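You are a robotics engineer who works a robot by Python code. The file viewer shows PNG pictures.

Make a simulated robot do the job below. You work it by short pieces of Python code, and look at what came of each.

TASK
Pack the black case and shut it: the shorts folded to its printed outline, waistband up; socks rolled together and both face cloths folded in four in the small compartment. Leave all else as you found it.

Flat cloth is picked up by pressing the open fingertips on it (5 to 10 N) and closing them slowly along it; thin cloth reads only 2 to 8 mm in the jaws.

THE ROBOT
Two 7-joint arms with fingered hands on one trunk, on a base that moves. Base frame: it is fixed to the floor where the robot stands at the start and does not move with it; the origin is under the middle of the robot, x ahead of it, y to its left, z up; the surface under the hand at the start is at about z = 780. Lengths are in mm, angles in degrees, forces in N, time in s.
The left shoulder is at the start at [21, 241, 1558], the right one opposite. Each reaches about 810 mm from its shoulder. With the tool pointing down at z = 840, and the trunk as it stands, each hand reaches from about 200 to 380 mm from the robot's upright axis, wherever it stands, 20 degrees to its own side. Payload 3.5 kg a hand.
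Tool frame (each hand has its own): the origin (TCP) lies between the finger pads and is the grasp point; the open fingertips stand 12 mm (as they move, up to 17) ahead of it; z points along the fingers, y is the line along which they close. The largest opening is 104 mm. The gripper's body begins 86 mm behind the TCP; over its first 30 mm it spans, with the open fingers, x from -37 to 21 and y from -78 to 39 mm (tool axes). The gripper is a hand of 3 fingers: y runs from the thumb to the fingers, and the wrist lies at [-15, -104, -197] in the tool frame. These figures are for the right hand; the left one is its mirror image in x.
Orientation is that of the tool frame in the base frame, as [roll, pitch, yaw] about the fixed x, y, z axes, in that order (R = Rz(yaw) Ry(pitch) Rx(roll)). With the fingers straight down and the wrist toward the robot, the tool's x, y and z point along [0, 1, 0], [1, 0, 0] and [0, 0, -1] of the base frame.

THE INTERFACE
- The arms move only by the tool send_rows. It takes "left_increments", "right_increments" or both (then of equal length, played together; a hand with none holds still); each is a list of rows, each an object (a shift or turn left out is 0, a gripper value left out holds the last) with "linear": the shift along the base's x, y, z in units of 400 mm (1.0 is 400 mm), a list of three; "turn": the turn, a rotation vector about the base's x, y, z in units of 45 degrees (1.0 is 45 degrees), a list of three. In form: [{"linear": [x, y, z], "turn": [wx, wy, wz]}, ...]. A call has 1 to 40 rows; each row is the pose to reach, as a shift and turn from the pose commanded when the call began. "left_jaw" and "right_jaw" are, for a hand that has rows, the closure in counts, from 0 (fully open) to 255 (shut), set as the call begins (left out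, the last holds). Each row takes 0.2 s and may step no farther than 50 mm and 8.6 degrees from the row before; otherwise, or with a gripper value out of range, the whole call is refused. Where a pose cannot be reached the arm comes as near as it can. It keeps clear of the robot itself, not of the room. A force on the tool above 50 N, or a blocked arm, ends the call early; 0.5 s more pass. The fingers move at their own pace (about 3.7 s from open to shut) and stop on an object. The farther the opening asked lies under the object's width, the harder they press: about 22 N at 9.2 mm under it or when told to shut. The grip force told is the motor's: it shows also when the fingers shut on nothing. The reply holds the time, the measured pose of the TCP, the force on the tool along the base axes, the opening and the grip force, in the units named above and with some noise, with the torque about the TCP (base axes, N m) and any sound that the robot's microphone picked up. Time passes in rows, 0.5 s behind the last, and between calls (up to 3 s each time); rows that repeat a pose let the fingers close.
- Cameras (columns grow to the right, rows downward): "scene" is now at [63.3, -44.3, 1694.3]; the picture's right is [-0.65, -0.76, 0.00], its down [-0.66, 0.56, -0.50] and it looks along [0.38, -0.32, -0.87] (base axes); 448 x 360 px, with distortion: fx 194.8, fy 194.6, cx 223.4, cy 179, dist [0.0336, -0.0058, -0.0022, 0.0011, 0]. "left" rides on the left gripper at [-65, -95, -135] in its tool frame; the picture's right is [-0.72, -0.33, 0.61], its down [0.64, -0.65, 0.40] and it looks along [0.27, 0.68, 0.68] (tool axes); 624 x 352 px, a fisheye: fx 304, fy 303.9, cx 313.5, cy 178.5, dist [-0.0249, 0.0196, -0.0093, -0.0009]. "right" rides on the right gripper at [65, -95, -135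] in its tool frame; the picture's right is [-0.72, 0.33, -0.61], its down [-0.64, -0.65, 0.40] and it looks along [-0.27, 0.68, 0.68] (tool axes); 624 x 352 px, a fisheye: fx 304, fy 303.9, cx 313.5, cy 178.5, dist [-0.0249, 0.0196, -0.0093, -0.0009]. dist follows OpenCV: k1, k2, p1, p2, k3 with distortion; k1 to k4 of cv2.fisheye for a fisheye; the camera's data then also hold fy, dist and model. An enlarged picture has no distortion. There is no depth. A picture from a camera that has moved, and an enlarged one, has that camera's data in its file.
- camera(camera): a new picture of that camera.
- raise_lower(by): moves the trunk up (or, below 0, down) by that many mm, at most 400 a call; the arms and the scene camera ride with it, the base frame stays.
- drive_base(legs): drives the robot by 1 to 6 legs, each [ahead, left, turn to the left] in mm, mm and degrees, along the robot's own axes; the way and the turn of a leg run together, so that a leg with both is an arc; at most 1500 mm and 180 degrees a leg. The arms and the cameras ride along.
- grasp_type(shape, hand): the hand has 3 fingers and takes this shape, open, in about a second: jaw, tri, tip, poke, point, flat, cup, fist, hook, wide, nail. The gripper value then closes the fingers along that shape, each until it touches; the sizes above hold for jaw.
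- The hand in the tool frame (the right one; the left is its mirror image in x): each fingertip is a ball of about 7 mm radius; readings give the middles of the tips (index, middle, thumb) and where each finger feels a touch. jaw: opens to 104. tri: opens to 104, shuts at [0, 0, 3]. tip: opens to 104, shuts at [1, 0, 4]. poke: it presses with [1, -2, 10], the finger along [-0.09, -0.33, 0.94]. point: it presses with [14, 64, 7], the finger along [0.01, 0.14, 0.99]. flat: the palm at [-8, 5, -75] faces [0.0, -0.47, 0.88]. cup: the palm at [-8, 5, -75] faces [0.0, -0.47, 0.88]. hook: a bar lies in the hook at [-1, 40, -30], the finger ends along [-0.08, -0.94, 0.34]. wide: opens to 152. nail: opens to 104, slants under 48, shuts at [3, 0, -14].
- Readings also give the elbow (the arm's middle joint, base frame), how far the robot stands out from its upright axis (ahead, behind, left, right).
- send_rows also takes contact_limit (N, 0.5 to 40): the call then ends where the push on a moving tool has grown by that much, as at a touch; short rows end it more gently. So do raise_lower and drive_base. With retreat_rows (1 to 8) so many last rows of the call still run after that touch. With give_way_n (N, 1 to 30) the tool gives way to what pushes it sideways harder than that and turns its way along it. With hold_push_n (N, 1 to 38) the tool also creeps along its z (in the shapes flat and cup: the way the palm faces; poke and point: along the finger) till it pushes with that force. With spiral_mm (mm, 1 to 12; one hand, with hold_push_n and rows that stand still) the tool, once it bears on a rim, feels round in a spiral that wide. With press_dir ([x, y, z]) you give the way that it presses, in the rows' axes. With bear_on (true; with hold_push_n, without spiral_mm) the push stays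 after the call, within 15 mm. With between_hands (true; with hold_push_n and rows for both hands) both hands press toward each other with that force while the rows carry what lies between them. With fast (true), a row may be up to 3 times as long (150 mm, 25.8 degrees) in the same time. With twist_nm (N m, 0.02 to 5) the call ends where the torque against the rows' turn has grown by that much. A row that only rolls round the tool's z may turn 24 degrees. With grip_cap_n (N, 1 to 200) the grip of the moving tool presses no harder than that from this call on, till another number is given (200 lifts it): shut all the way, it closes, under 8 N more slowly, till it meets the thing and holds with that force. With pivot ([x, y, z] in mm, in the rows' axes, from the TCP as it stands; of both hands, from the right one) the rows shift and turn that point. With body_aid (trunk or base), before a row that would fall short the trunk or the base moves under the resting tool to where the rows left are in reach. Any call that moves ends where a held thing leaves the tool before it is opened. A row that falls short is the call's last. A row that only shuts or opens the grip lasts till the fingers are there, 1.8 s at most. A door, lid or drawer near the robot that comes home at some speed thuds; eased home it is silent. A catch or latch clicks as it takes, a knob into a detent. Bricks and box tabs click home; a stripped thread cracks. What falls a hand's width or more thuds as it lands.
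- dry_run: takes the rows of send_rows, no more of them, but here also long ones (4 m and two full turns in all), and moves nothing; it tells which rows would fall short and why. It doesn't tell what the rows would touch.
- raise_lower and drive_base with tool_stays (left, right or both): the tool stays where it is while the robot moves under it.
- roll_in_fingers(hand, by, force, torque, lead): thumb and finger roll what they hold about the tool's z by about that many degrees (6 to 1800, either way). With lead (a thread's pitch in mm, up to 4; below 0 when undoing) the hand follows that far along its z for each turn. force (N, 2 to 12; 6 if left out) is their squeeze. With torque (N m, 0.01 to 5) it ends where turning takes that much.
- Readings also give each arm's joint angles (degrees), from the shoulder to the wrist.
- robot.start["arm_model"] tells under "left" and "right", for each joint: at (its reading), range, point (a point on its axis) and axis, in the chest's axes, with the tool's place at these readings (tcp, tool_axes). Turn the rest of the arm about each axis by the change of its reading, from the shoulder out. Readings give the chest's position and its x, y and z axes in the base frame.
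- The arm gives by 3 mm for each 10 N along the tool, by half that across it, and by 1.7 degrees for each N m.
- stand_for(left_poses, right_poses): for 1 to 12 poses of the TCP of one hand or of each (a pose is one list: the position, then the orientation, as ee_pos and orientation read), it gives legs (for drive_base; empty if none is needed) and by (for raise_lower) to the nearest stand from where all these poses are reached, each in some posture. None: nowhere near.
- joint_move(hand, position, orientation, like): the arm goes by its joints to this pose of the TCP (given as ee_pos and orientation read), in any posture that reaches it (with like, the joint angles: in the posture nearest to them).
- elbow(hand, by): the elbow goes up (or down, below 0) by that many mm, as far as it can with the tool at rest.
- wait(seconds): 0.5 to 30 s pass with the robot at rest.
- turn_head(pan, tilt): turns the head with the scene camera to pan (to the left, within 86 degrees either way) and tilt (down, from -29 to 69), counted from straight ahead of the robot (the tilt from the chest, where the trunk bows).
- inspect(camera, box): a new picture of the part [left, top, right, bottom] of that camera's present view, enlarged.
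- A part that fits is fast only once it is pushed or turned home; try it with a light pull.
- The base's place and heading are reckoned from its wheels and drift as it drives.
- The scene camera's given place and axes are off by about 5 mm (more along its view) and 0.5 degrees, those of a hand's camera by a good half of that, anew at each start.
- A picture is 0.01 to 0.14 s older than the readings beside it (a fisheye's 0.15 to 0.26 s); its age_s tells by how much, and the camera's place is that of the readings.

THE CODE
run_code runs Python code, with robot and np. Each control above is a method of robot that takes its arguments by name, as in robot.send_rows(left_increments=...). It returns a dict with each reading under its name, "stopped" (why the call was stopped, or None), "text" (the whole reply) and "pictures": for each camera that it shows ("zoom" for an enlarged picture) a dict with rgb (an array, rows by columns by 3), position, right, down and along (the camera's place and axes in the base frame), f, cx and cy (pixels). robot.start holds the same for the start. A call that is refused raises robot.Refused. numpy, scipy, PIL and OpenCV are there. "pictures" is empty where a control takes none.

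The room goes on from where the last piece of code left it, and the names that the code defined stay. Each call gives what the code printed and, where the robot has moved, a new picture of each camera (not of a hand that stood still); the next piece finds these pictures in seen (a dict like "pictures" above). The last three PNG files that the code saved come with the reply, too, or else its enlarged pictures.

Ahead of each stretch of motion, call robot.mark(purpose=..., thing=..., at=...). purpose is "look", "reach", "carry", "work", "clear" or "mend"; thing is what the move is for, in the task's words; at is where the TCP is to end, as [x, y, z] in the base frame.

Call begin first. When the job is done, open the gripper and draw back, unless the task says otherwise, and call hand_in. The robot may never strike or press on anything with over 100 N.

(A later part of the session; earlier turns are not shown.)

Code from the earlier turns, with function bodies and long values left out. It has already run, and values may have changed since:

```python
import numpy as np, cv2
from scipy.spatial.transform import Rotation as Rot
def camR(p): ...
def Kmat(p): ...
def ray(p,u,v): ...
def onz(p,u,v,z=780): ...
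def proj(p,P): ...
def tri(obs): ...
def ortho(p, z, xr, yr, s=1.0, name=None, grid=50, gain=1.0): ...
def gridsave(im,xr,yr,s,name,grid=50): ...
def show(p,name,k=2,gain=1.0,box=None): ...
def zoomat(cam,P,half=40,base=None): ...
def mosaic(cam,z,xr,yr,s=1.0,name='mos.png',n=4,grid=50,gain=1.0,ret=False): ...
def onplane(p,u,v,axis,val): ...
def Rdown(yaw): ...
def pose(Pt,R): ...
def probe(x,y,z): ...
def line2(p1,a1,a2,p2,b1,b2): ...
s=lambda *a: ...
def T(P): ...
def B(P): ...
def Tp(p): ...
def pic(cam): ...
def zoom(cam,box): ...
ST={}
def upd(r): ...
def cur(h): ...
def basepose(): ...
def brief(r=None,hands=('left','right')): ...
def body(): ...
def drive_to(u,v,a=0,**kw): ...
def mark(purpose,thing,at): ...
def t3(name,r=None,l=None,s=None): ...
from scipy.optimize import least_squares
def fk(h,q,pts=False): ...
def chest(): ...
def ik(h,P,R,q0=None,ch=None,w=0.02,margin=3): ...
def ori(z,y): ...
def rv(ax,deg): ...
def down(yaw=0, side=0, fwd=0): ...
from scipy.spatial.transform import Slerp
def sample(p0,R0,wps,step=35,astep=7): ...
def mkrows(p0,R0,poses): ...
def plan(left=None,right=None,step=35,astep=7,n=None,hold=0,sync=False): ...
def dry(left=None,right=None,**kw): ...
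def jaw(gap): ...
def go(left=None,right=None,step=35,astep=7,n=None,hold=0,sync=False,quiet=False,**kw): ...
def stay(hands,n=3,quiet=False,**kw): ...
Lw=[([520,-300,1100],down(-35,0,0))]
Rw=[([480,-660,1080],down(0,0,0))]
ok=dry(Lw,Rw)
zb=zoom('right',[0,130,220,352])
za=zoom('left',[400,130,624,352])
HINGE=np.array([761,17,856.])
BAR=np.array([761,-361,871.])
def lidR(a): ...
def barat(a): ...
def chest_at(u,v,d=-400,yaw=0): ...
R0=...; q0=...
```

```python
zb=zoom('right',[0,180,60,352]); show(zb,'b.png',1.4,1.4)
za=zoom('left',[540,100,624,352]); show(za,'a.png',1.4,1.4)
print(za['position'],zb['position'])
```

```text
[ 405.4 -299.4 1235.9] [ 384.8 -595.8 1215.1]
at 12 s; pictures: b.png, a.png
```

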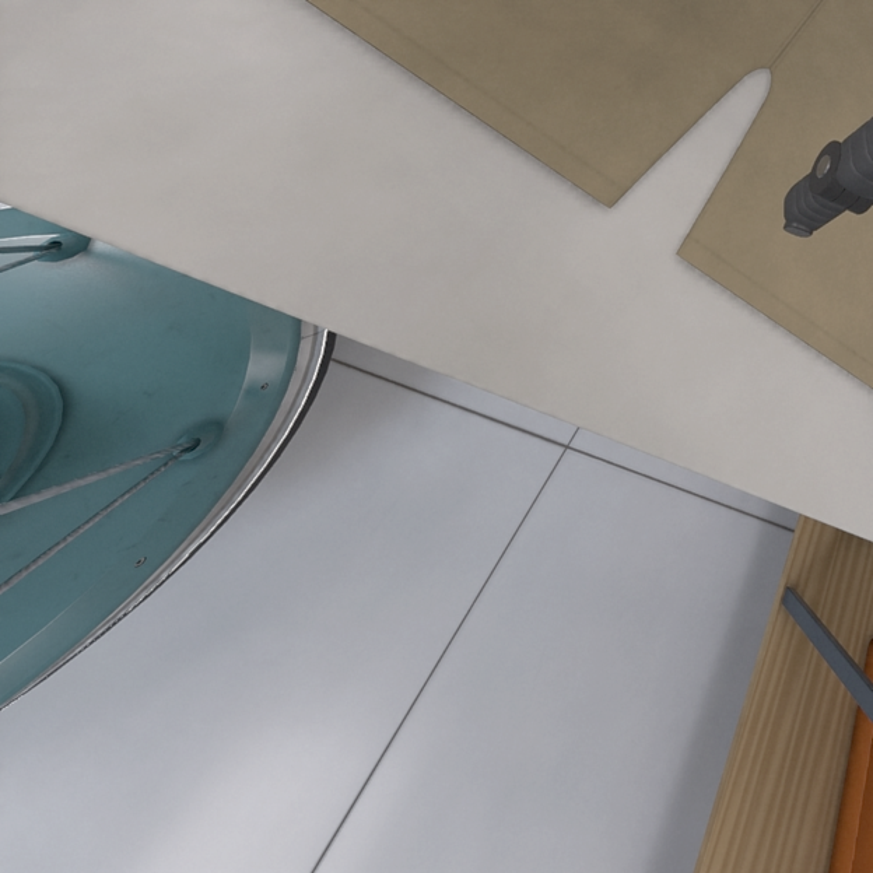

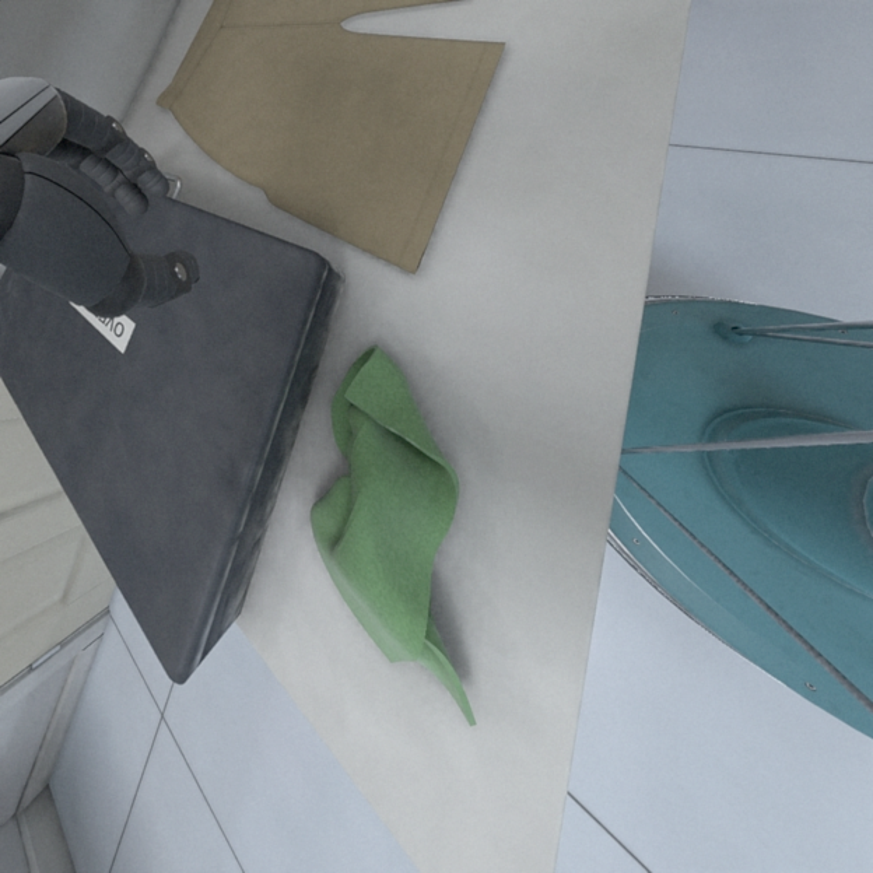

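```python
mark('reach','black case handle',[761,-361,871])
r=drive_to(105,-280,0); brief(r,[]); body()
RH=down(-90,0,-22); RH=rv(RH.as_matrix()[:,1],40)*RH
print(np.round(RH.as_matrix()*100))
pre=np.array([755,-366,915.])
Lw=[([680,-350,985],down(-65,-20,-10) if 0 else Slerp([0,1],Rot.concatenate([cur('left')[1],RH]))(0.7)),(pre,RH)]
if dry(Lw):
    r=go(Lw,left_jaw=jaw(30)); print(ST['left_fingertips'])
    zl=zoomat('left',BAR,60); show(zl,'a.png',1.4,1.6)
    zr=zoomat('right',BAR,35); show(zr,'b.png',1.4,1.6)
    zs=zoomat('scene',BAR,30); show(zs,'c.png',2,1.6)
```

```text
base [ 102.7 -283.7   -0.1] chest [ 161.  -282.2 1160.1] pitch 9.6 travel [-254.0, 500.0] out [520.0, 240.0, 360.0, 570.0] head [-9.9, 55.0] t 13.5
[[ 77.   0.  64.]
 [-24. -93.  29.]
 [ 60. -37. -71.]]
dry 11 rows: every row is in reach
left [ 755.3 -365.8  915.5] z [ 64  29 -71] y [  0 -93 -37] F [-1.4  0.9  1.6] gap 32.2 g 0.1 q [ 90  -7 -84  53  60 -57 -46] elb [ 473.1 -104.3 1111. ]
[[-6.1, 21.7, 4.0], [11.0, 23.4, 3.2], [-0.7, -23.9, 2.0]]
at 16 s; pictures: scene, right, left, a.png, b.png, c.png
```

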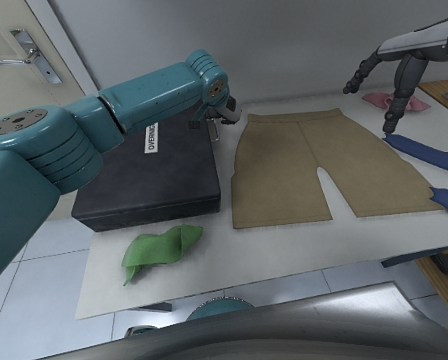

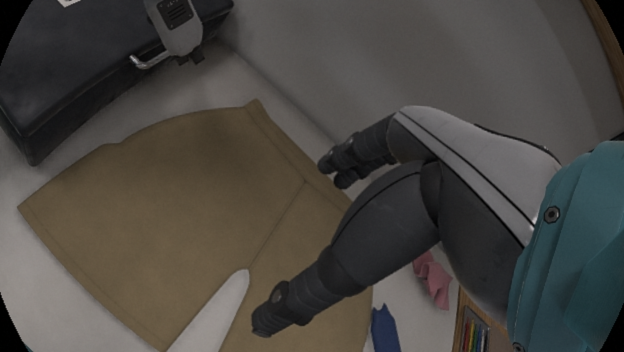

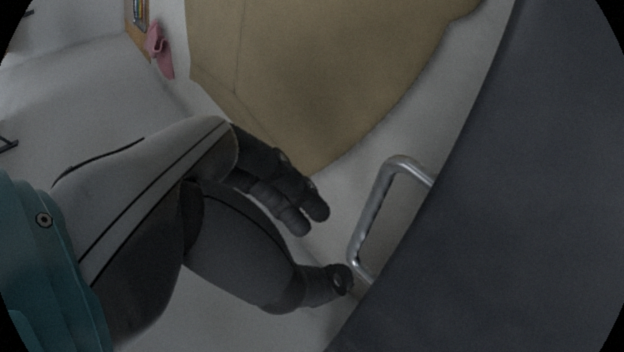

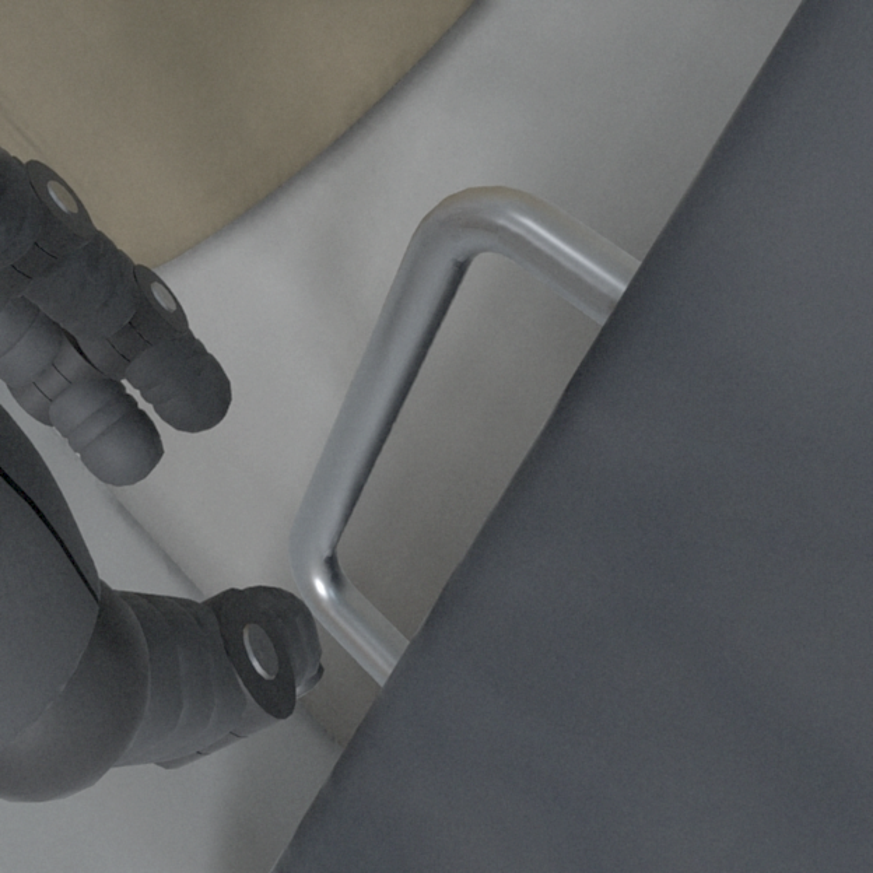

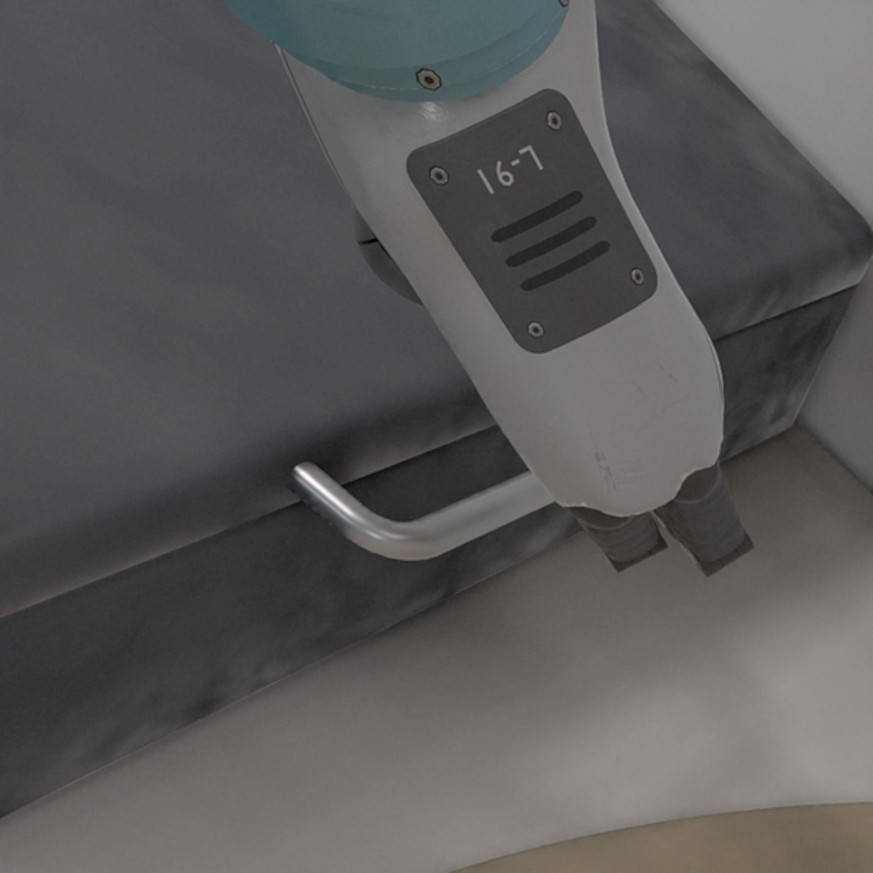

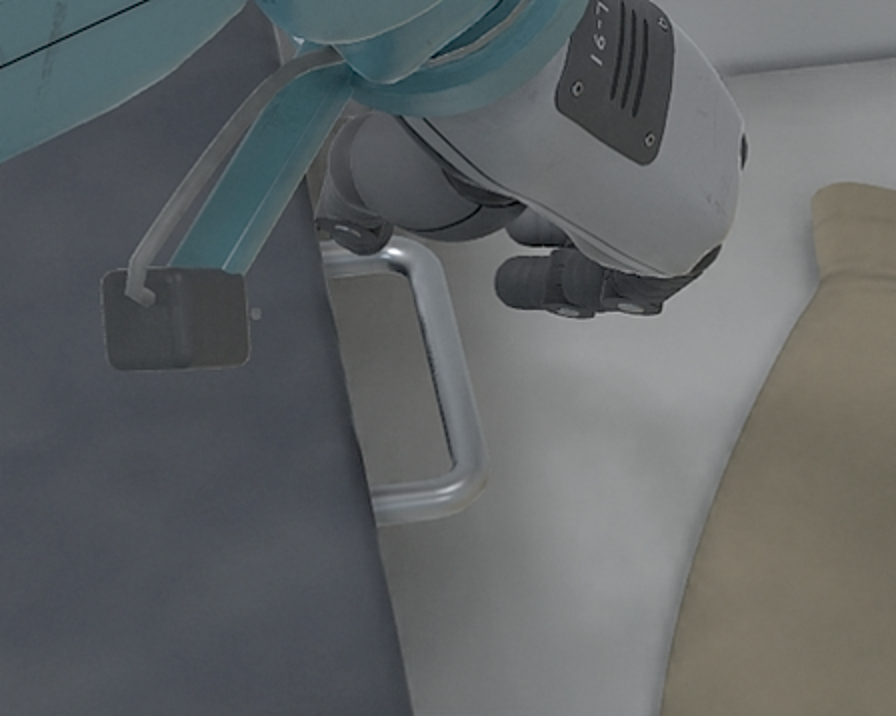

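```python
t3('root near',(303,478),(622,290),(376,503))
t3('corner near',(395,538),(452,222),(468,485))
t3('corner far',None,(315,565),(425,262))
t3('root far',None,(398,660),(324,259))
def tips(h):
    p,R=cur(h); return p+R.apply(ST[h+'_fingertips'])
print(tips('left'))
print(proj(zl,tips('left'))*1.4, proj(zs,tips('left'))*2)
for q in [(800,0),(640,265),(410,643),(272,872)]:
    print('lid edge',onz(zl,q[0]/1.4,q[1]/1.4,882))
for q in [(452,222),(385,380),(315,565)]:
    print('bar',onz(zl,q[0]/1.4,q[1]/1.4,871))
```

```text
root near [ 710.3 -335.   870.8] [0.1, 1.4, 1.4]
corner near [ 713.4 -360.5  873. ] [0.2, 3.4, 3.5]
corner far [ 792.3 -358.4  882.1] [2.4, 2.4]
root far [ 765.1 -329.3  905.8] [0.4, 0.4]
[[ 753.1 -383.2  900.9]
 [ 765.7 -389.2  911. ]
 [ 756.1 -342.9  922.6]]
[[200.9 374.8]
 [125.4 425.4]
 [274.  617.8]] [[535.  279. ]
 [549.1 214.1]
 [376.  219.4]]
lid edge [ 661.3 -332.4  882. ]
lid edge [ 699.  -333.1  882. ]
lid edge [ 793.1 -335.2  882. ]
lid edge [ 904.2 -337.4  882. ]
bar [ 718.  -364.5  871. ]
bar [ 755.2 -364.8  871. ]
bar [ 811.8 -363.6  871. ]
at 16 s; pictures: none, as the robot has not moved
```

```python
BAR=np.array([759,-362.,872])
dn=np.array([0,0.37,-0.93])
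G=BAR+9*dn
mark('reach','black case handle',G)
go([(BAR-22*dn,RH)],step=8,hold=1,left_jaw=jaw(19))
r=go([(G,RH)],step=5,contact_limit=6); print(tips('left'))
zl=zoomat('left',BAR,60); show(zl,'a.png',1.2,1.6)
zs=zoomat('scene',BAR,30); show(zs,'c.png',2,1.6)
```

```text
left [ 758.4 -370.4  892.1] z [ 64  29 -71] y [  0 -93 -37] F [-0.7  1.   1.8] gap 19.5 g 0.0 q [ 88  -9 -85  48  59 -54 -47] elb [ 468.5 -115.6 1099. ]
STOPPED: stopped in row 7 (left hand): the force on the tool changed by as much as was asked; the commanded pose now lies on the row's line, as far along as the tool got
  > left_touch: [-, -, [-2.8, -33.5, -14.8]]
left [ 758.4 -362.8  867.7] z [ 65  28 -71] y [  0 -93 -37] F [ 0.9 -3.3  0.6] gap 18.0 g 0.0 q [ 85  -7 -86  50  56 -52 -46] elb [ 467.9 -108.5 1085. ]
[[ 756.4 -375.7  855.4]
 [ 769.5 -379.1  865.9]
 [ 759.6 -348.3  870.7]]
at 19 s; pictures: scene, left, a.png, c.png
```

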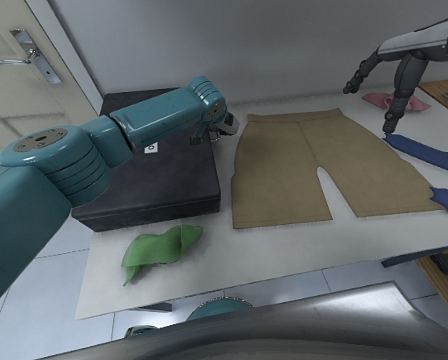

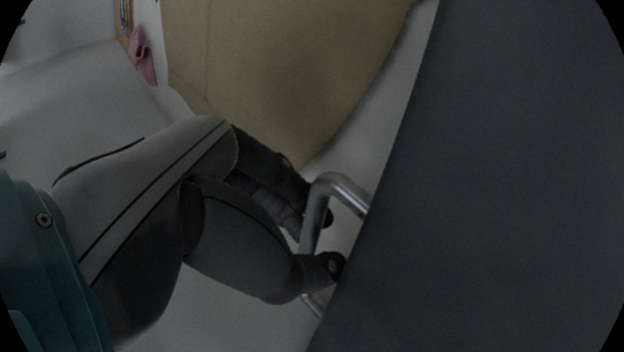

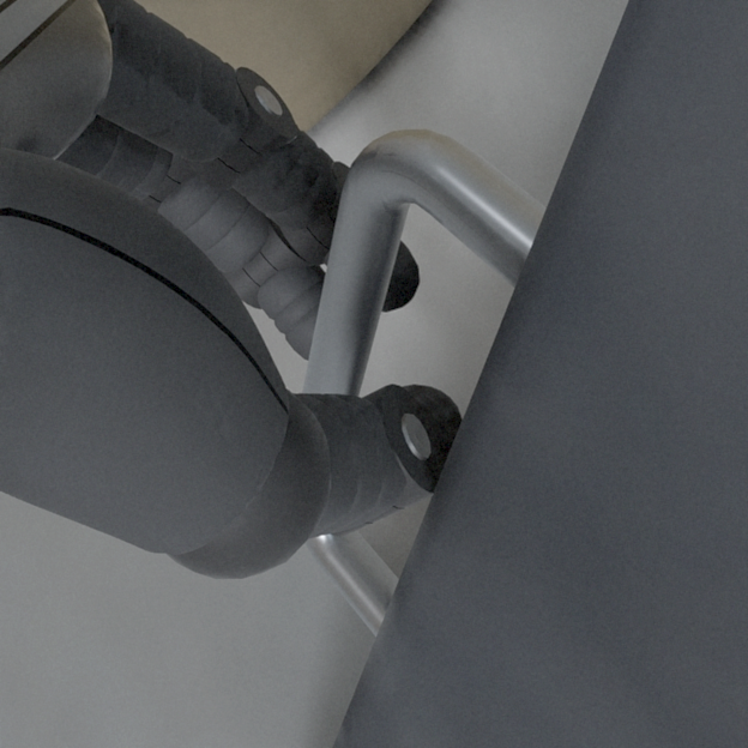

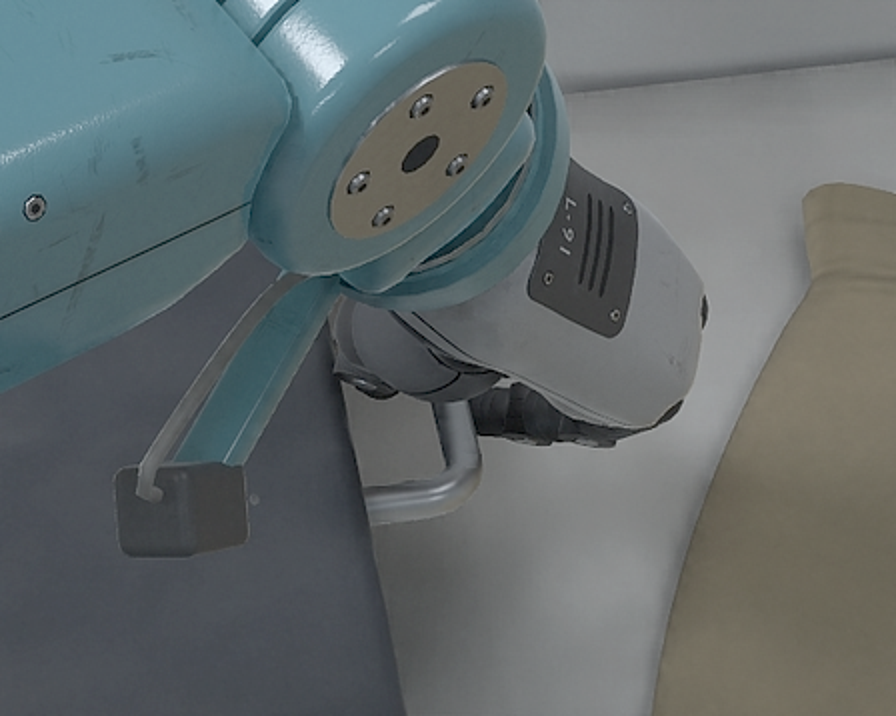

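```python
mark('work','lid of the black case',barat(100))
r=stay('left',4,left_jaw=255,grip_cap_n=20); print(tips('left'))
P0,R0L=cur('left')
def lidpose(a,frac=0.9): return (HINGE+lidR(a).apply(P0-HINGE), lidR(a*frac)*R0L)
r=go([lidpose(a) for a in (2,4,6,8,10,12)],step=8,give_way_n=6)
print(ST['left_wrist_torque'])
```

```text
> left_touch: [-, [13.6, 3.3, 1.1], -]
left [ 759.3 -357.9  866.2] z [ 65  29 -71] y [  0 -93 -37] F [-2.2  4.7  1.6] gap 0.0 g 20.6 q [ 85  -7 -86  50  56 -52 -47] elb [ 468.3 -105.4 1084. ]
[[ 757.8 -358.3  860.2]
 [ 769.8 -365.6  867.9]
 [ 762.5 -354.2  867.1]]
  > left_touch: [[-6.5, 6.1, -17.9], [13.0, 4.3, 1.4], [-0.8, -1.5, -3.9]]
left [ 759.7 -349.6  945.5] z [ 64  15 -75] y [  0 -98 -20] F [-0.8  3.2 -8.1] gap 0.0 g 20.4 q [ 89   3 -78  64  60 -54 -44] elb [ 479.3  -53.7 1105. ]
[0.0, 0.11, -0.13]
at 24 s; pictures: scene, left
```

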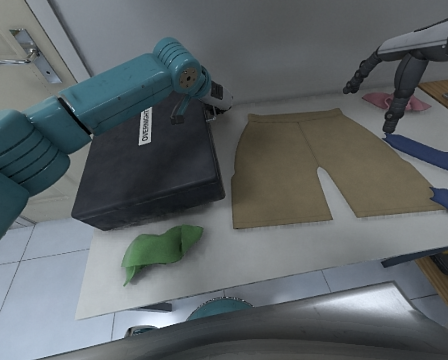

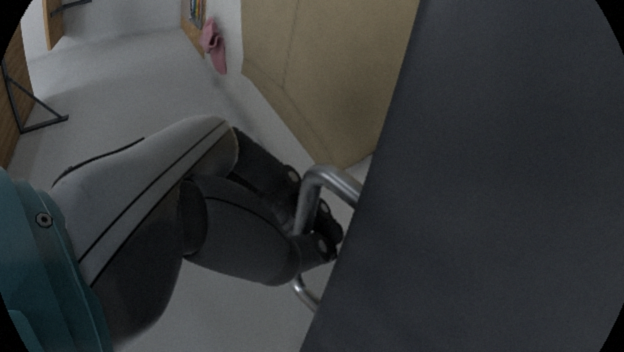

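```python
W=[lidpose(a) for a in range(16,89,4)]
if dry(W,step=22):
    r=go(W,step=22,give_way_n=6); print(ST['left_wrist_torque'])
    p=cur('left')[0]-HINGE; print(np.hypot(p[1],p[2]),np.degrees(np.arctan2(p[2],-p[1])))
```

```text
dry 23 rows: every row is in reach
  > left_touch: [[-7.9, 3.1, -16.3], [11.2, 0.2, 1.0], [0.9, -5.2, -5.4]]
left [ 756.    18.8 1214.6] z [ 65 -65 -41] y [  0 -53  85] F [ -6.5   0.7 -15.5] gap 0.0 g 19.7 q [ 73  41 -14  63 124 -66 -78] elb [ 400.5  152.  1078. ]
[0.23, 0.05, 0.08]
358.6043735111349 90.28297326055338
at 29 s; pictures: scene, left
```

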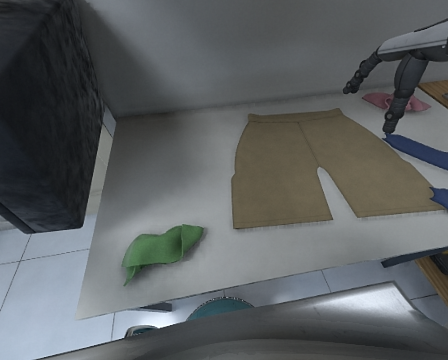

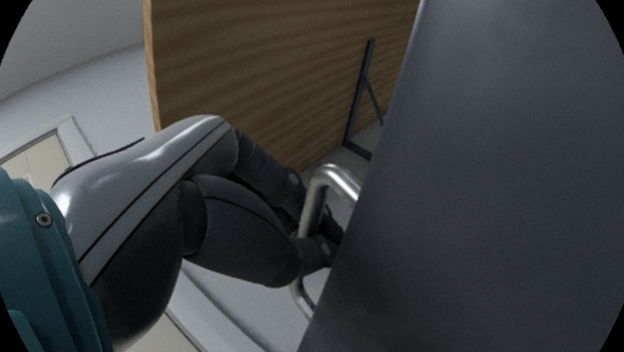

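```python
ps=pic('scene'); zs=zoom('scene',[0,0,200,300]); show(zs,'a.png',2,1.8)
zr=zoom('right',[0,0,240,150]); show(zr,'b.png',1.4,1.8)
zl=zoom('left',[280,100,400,340]); show(zl,'c.png',1.2,1.6)
print(ST['left_fingertips'])
```

```text
[[-6.6, -0.5, 3.2], [9.8, 3.9, 2.8], [0.2, -5.8, 3.4]]
at 29 s; pictures: a.png, b.png, c.png
```

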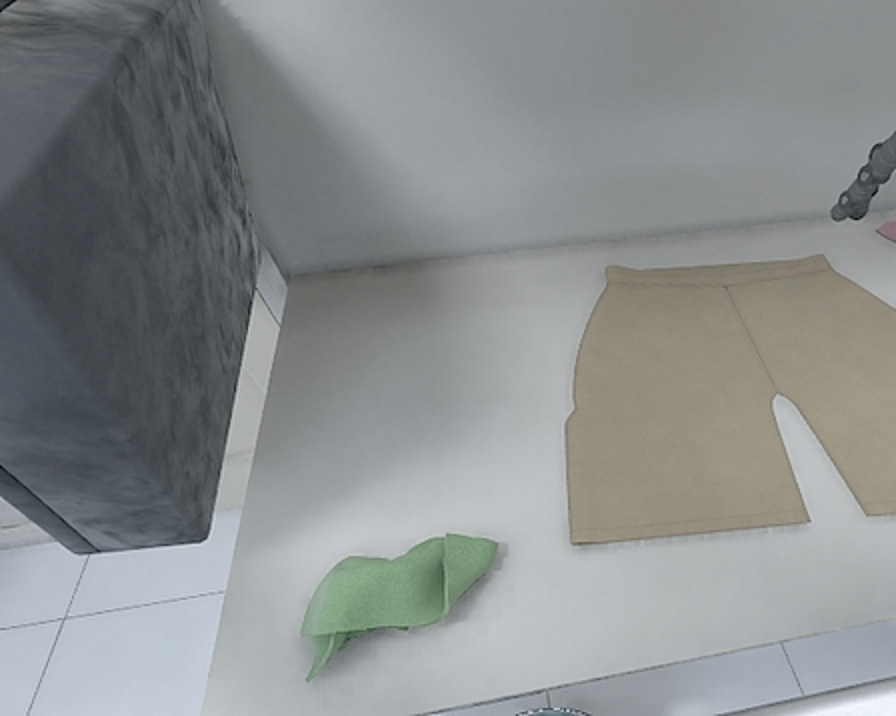

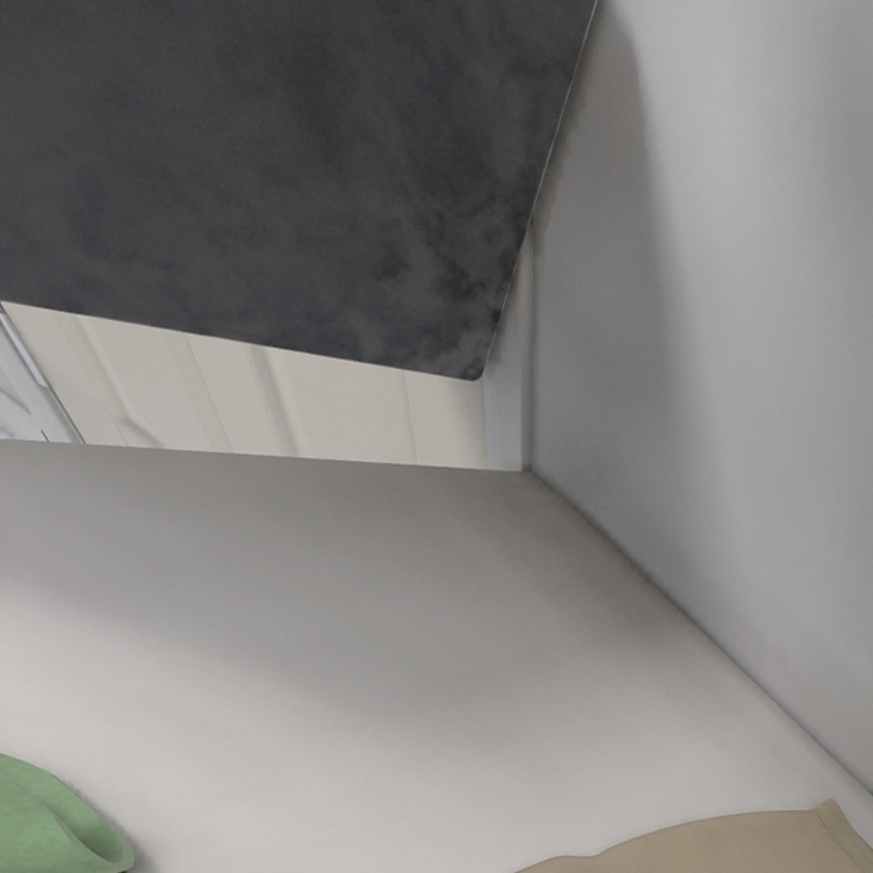

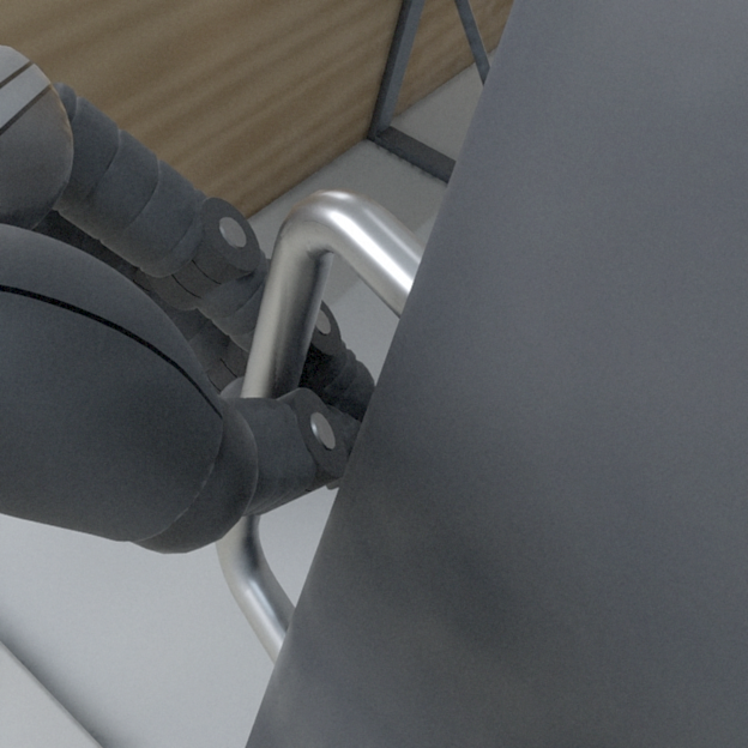

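```python
t3('far low corner',(480,379),None,(258,262))
def onpl(p,u,v,axis,val):
    r=ray(p,u,v); o=p['position']; return o+r*(val-o[axis])/r[axis]
def line2(p1,a1,a2,p2,b1,b2,axis,vals):
    n1=np.cross(ray(p1,*a1),ray(p1,*a2)); n2=np.cross(ray(p2,*b1),ray(p2,*b2)); e=np.eye(3)[axis]
    return [np.linalg.solve(np.array([n1,n2,e]),[n1@p1['position'],n2@p2['position'],x]) for x in vals]
print(line2(zr,(0,301/1.4),(470/1.4,380/1.4),zs,(211/2,530/2),(254/2,295/2),0,(510,750,1000)))
print('table left edge',line2(zr,(0,439/1.4),(530/1.4,472/1.4),zs,(205/2,712/2),(288/2,278/2),0,(400,750,1000)))
print('near low corner',onpl(zs,207/2,541/2,0,510),onpl(zs,207/2,541/2,0,530),'near low lid',onpl(zs,80/2,553/2,0,510), 'near top',onpl(zs,0,205/2,0,510))
print('far edge',onpl(zr,598/1.4,0,0,1005),onpl(zr,482/1.4,375/1.4,0,1005))
print('table corner',onz(zr,533/1.4,472/1.4,778),onz(zs,288/2,276/2,778))
```

```text
far low corner [971.8  43.8 837.5] [5.9, 5.9]
[array([510. ,  -1.4, 858.7]), array([750. ,  15. , 853.6]), array([1000. ,   32.2,  848.4])]
table left edge [array([400. ,  18.7, 774.4]), array([750. ,  28.7, 766. ]), array([1000. ,   35.8,  760. ])]
near low corner [510.   30.3 811.8] [530.   56.5 772.5] near low lid [510. 143. 829.] near top [ 510.   -82.3 1178. ]
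far edge [1005.   -34.9 1129.9] [1005.    73.8  827.7]
table corner [1005.5   12.9  778. ] [1002.3   25.8  778. ]
at 29 s; pictures: none, as the robot has not moved
```

```python
mark('mend','black case',[748,-360,868])
p,R=cur('left')
r=go([(p+[-10,-25,-5],R),(p+[-12,-48,-30],R)],step=7,hold=3)
zs=zoom('scene',[0,40,200,300]); show(zs,'a.png',2,1.8)
zr=zoom('right',[0,0,240,150]); show(zr,'b.png',1.4,1.8)
```

```text
> left_touch: [[-6.4, 3.1, -14.8], [11.2, -1.5, -1.1], [0.7, -6.2, -6.5]]
left [ 744.9  -32.2 1185.9] z [ 64 -64 -42] y [  1 -54  84] F [ -1.4   1.1 -15.5] gap 0.0 g 19.8 q [ 64  40 -14  77 122 -56 -74] elb [ 386.8  149.  1042. ]
at 32 s; pictures: scene, left, a.png, b.png
```

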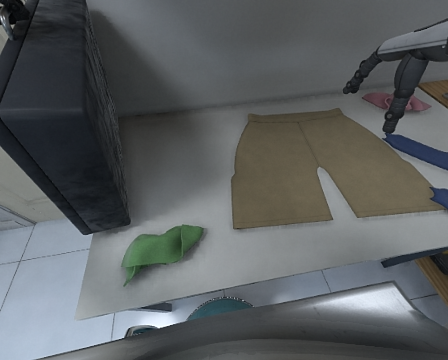

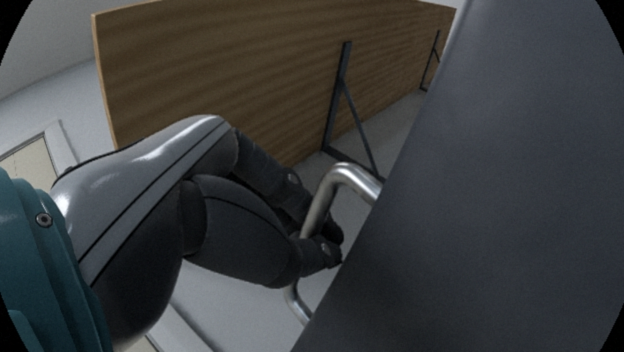

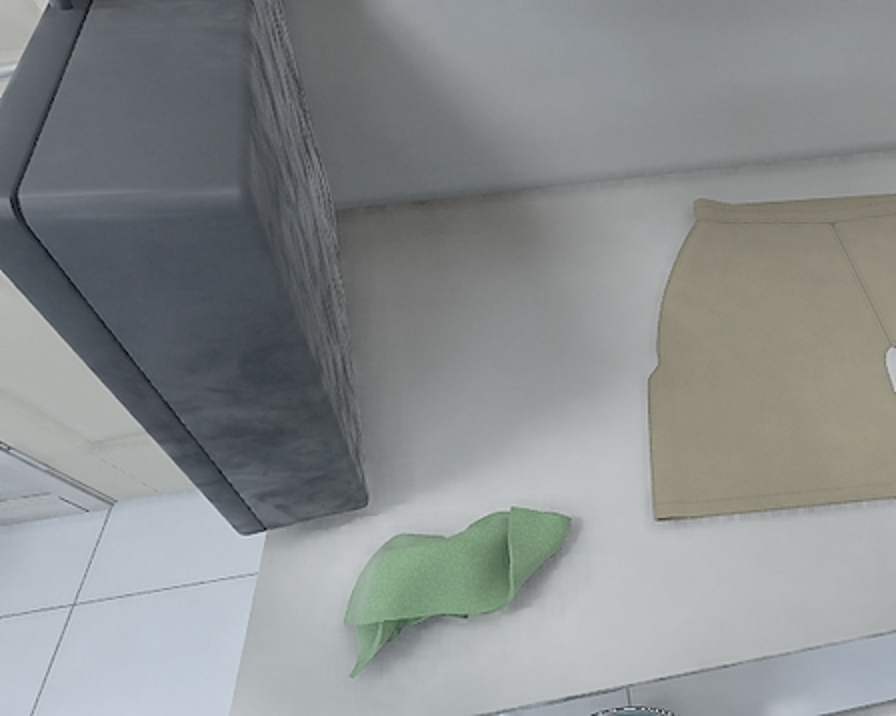

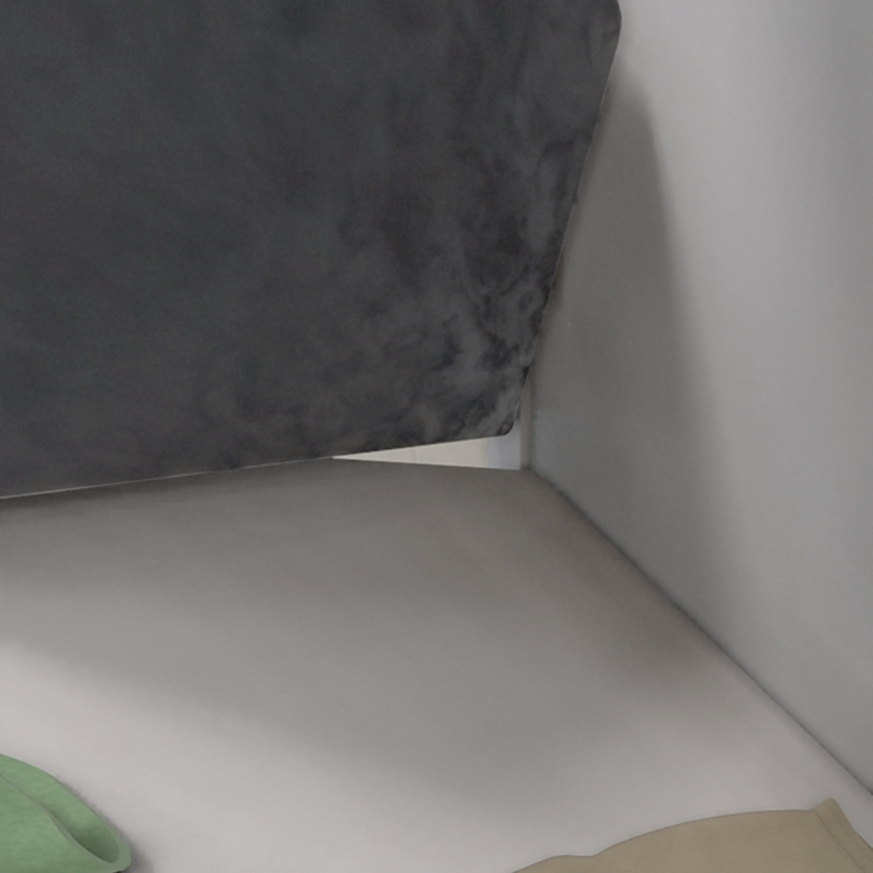

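```python
L_,W_=488,340
# case coords: origin at middle of the left bottom edge
def cp(u,v,z): return np.array([u,v,z],float)
def fitcase(obs,lines,x0,prior=None):
    def f(x):
        R=Rot.from_rotvec(x[3:]); e=[]
        for p,k,uv,c in obs: e+=list((proj(p,x[:3]+R.apply(c))[0]-np.array(uv)/k)/p['f']*600)
        for p,k,uv,c1,c2 in lines:
            a,b=proj(p,x[:3]+R.apply([c1,c2])); d=(b-a)/np.linalg.norm(b-a); q=np.array(uv)/k-a; e.append((d[0]*q[1]-d[1]*q[0])/p['f']*600)
        if prior is not None: e+=list((x[:3]+R.apply([0,-W_-31,94])-prior)*0.5)
        return e
    s=least_squares(f,x0); return s.x,np.array(f(s.x))
h=L_/2-3
obs=[(zs,2,(243,190),cp(-h,-W_+3,3)),(zs,2,(17,200),cp(-h,-W_+3,78)),(zs,2,(368,508),cp(-h,-3,3)),(zs,2,(266,530),cp(-h,-3,78)),
     (zr,1.4,(510,434),cp(h,-3,3)),(zr,1.4,(620,10),cp(h,-W_+3,3))]
lines=[(zr,1.4,(0,497),cp(-h,-2,2),cp(h,-2,2))]
p,R=cur('left'); bar=p+R.apply([-1,0,-9])
x,e=fitcase(obs,lines,np.r_[745,-20,800,-1.3,0,0],bar); Rc=Rot.from_rotvec(x[3:])
print(x[:3],Rc.as_euler('xyz',degrees=True),e)
print('near',x[:3]+Rc.apply([-h,0,0]),'far',x[:3]+Rc.apply([h,0,0]),'far lid',x[:3]+Rc.apply([h,0,108]),'bar',x[:3]+Rc.apply([0,-W_-31,94]),bar)
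```

```text
[733.8 -43.2 809.7] [-77.8   0.2  10.2] [-4.5  2.3 11.7 -3.7 -7.9  0.9  1.9 -0.9  4.5 16.2 -5.3 -4.7  7.9 -2.7 -1.5  1.4]
near [496.6 -85.9 810.7] far [970.9  -0.5 808.7] far lid [952.3 103.4 831.6] bar [ 733.   -29.9 1192.2] [ 738.3  -27.  1189.3]
at 32 s; pictures: none, as the robot has not moved
```

```python
p,R=cur('left'); Rz=rv([0,0,1],-10)
r=go([(bar+Rz.apply(p-bar)+[10,30,-15],Rz*R)],step=5,astep=1.5,hold=4)
zs=zoom('scene',[0,40,200,300]); show(zs,'a.png',2,1.8)
zr=zoom('right',[0,0,240,150]); show(zr,'b.png',1.4,1.8)
```

```text
> left_touch: [[-7.2, 3.1, -15.0], [10.7, -0.9, -1.0], [0.4, -5.2, -6.1]]
left [ 754.2   -2.8 1170.5] z [ 53 -74 -41] y [ -8 -53  84] F [ -2.    0.8 -15.7] gap 0.0 g 20.1 q [ 74  36 -14  51 126 -78 -87] elb [ 417.9  129.3 1076. ]
at 35 s; pictures: scene, left, a.png, b.png
```

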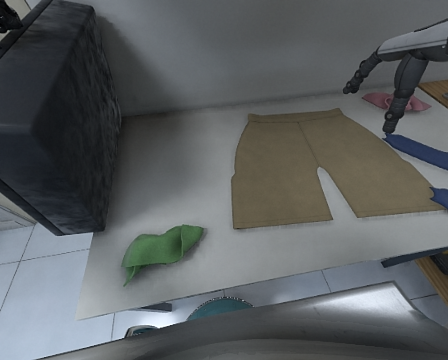

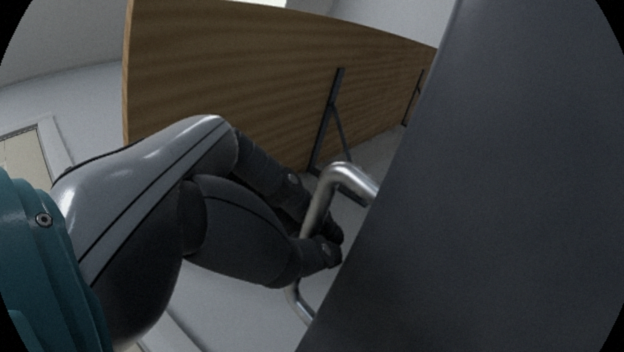

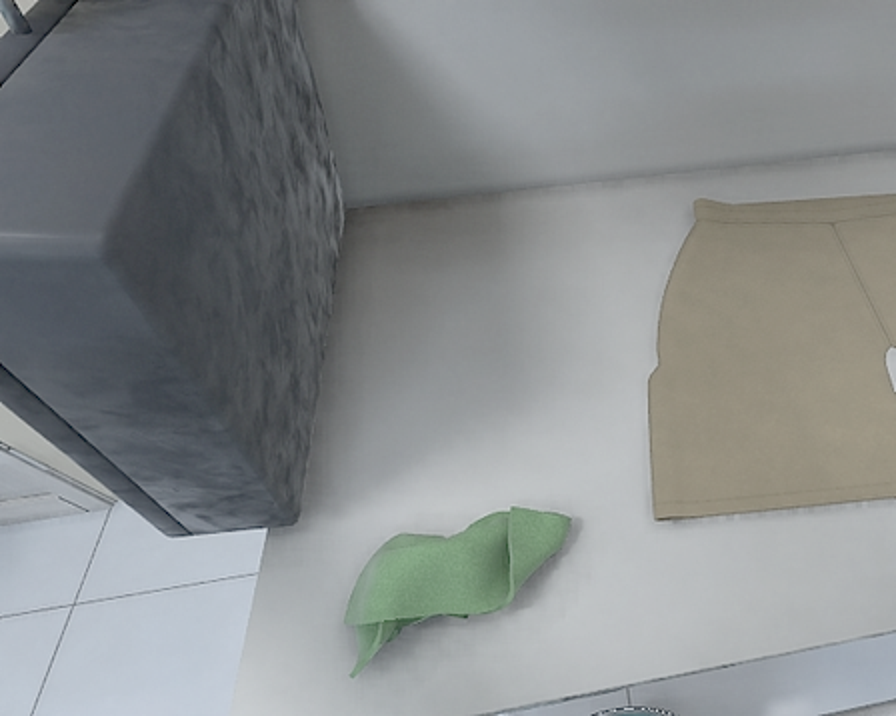

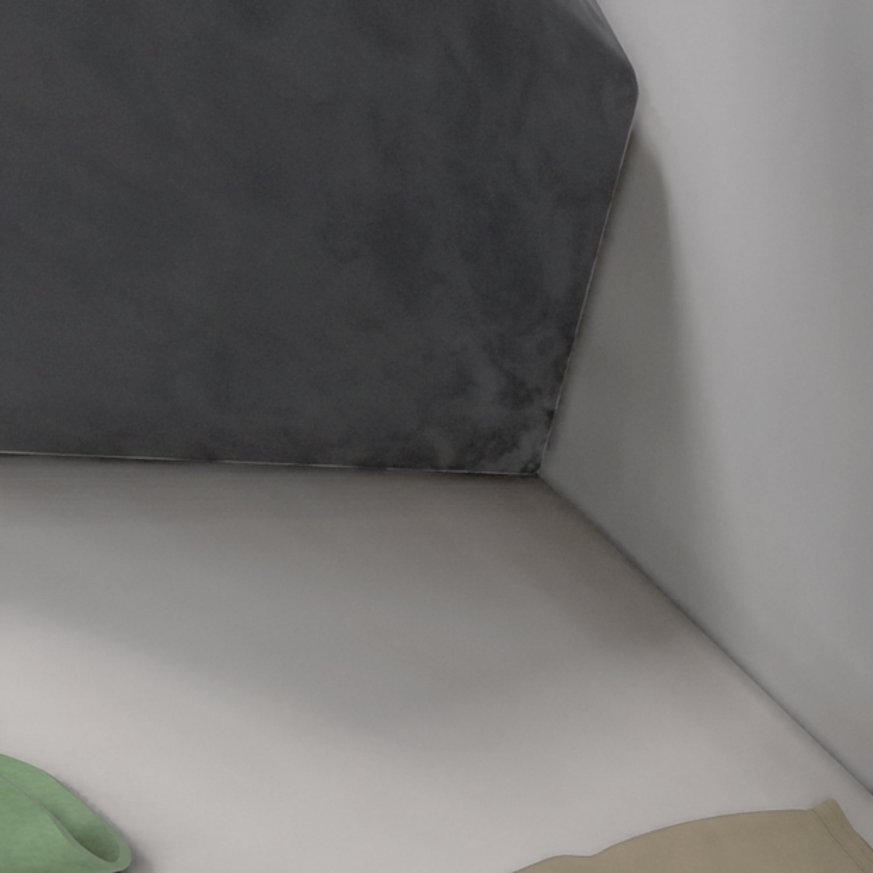

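```python
obs=[(zs,2,(105,245),cp(-h,-W_+3,3)),(zs,2,(297,523),cp(-h,-3,3)),(zs,2,(188,534),cp(-h,-3,78)),(zs,2,(342,212),cp(h,-3,3)),
     (zr,1.4,(537,473),cp(h,-3,3)),(zr,1.4,(636,90),cp(h,-W_+3,3))]
lines=[(zr,1.4,(0,452),cp(-h,-2,2),cp(h,-2,2))]
p,R=cur('left'); bar=p+R.apply([-1,0,-9])
x,e=fitcase(obs,lines,np.r_[745,-20,800,-1.3,0,0],bar); Rc=Rot.from_rotvec(x[3:])
print(x[:3],Rc.as_euler('xyz',degrees=True),e)
print('near',x[:3]+Rc.apply([-h,0,0]),'far',x[:3]+Rc.apply([h,0,0]),'far lid',x[:3]+Rc.apply([h,0,108]),'bar',x[:3]+Rc.apply([0,-W_-31,94]),bar)
r=go([(p+[-4,-6,-28],R)],step=3,contact_limit=4)
```

```text
[743.8 -12.4 788.6] [-77.6   0.6   0.1] [ 2.3  1.7 -6.8 -0.7 11.7 -5.2  8.7 -2.4 -4.3  5.3 -4.  -0.2  7.8 -0.2 -2.  -1.4]
near [502.9 -13.  791.3] far [984.8 -11.8 785.9] far lid [984.8  93.6 809.2] bar [ 748.1   -0.5 1171.1] [ 748.6    3.5 1173.9]
STOPPED: stopped in row 4 (left hand): the force on the tool changed by as much as was asked; the commanded pose now lies on the row's line, as far along as the tool got
  > left_touch: [[-7.0, 3.9, -14.6], [11.0, -0.6, 0.1], [0.1, -5.0, -4.4]]
left [ 752.4   -3.8 1165.6] z [ 53 -74 -42] y [ -8 -53  84] F [ -2.5   1.1 -11.7] gap 0.0 g 20.2 q [ 73  36 -14  52 126 -78 -87] elb [ 415.7  129.8 1071. ]
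at 36 s; pictures: scene, left
```

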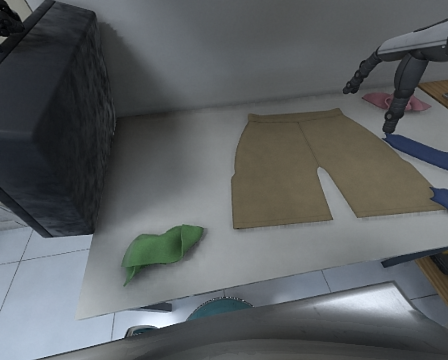

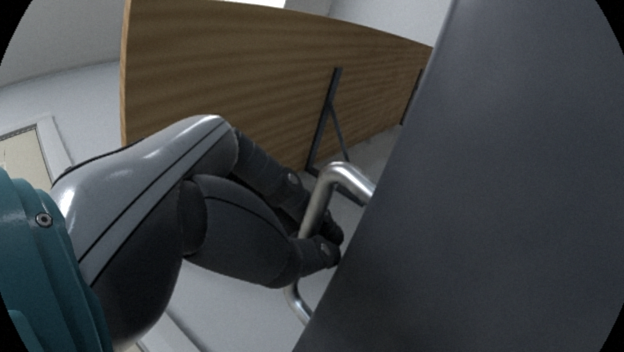

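```python
zs=zoom('scene',[40,80,170,260]); show(zs,'a.png',2,1.8)
zr=zoom('right',[0,0,240,150]); show(zr,'b.png',1.4,1.8)
ortho(zs,778,(400,1050),(-200,200),1.3,'c.png',gain=1.8)
```

```text
at 36 s; pictures: a.png, b.png, c.png
```

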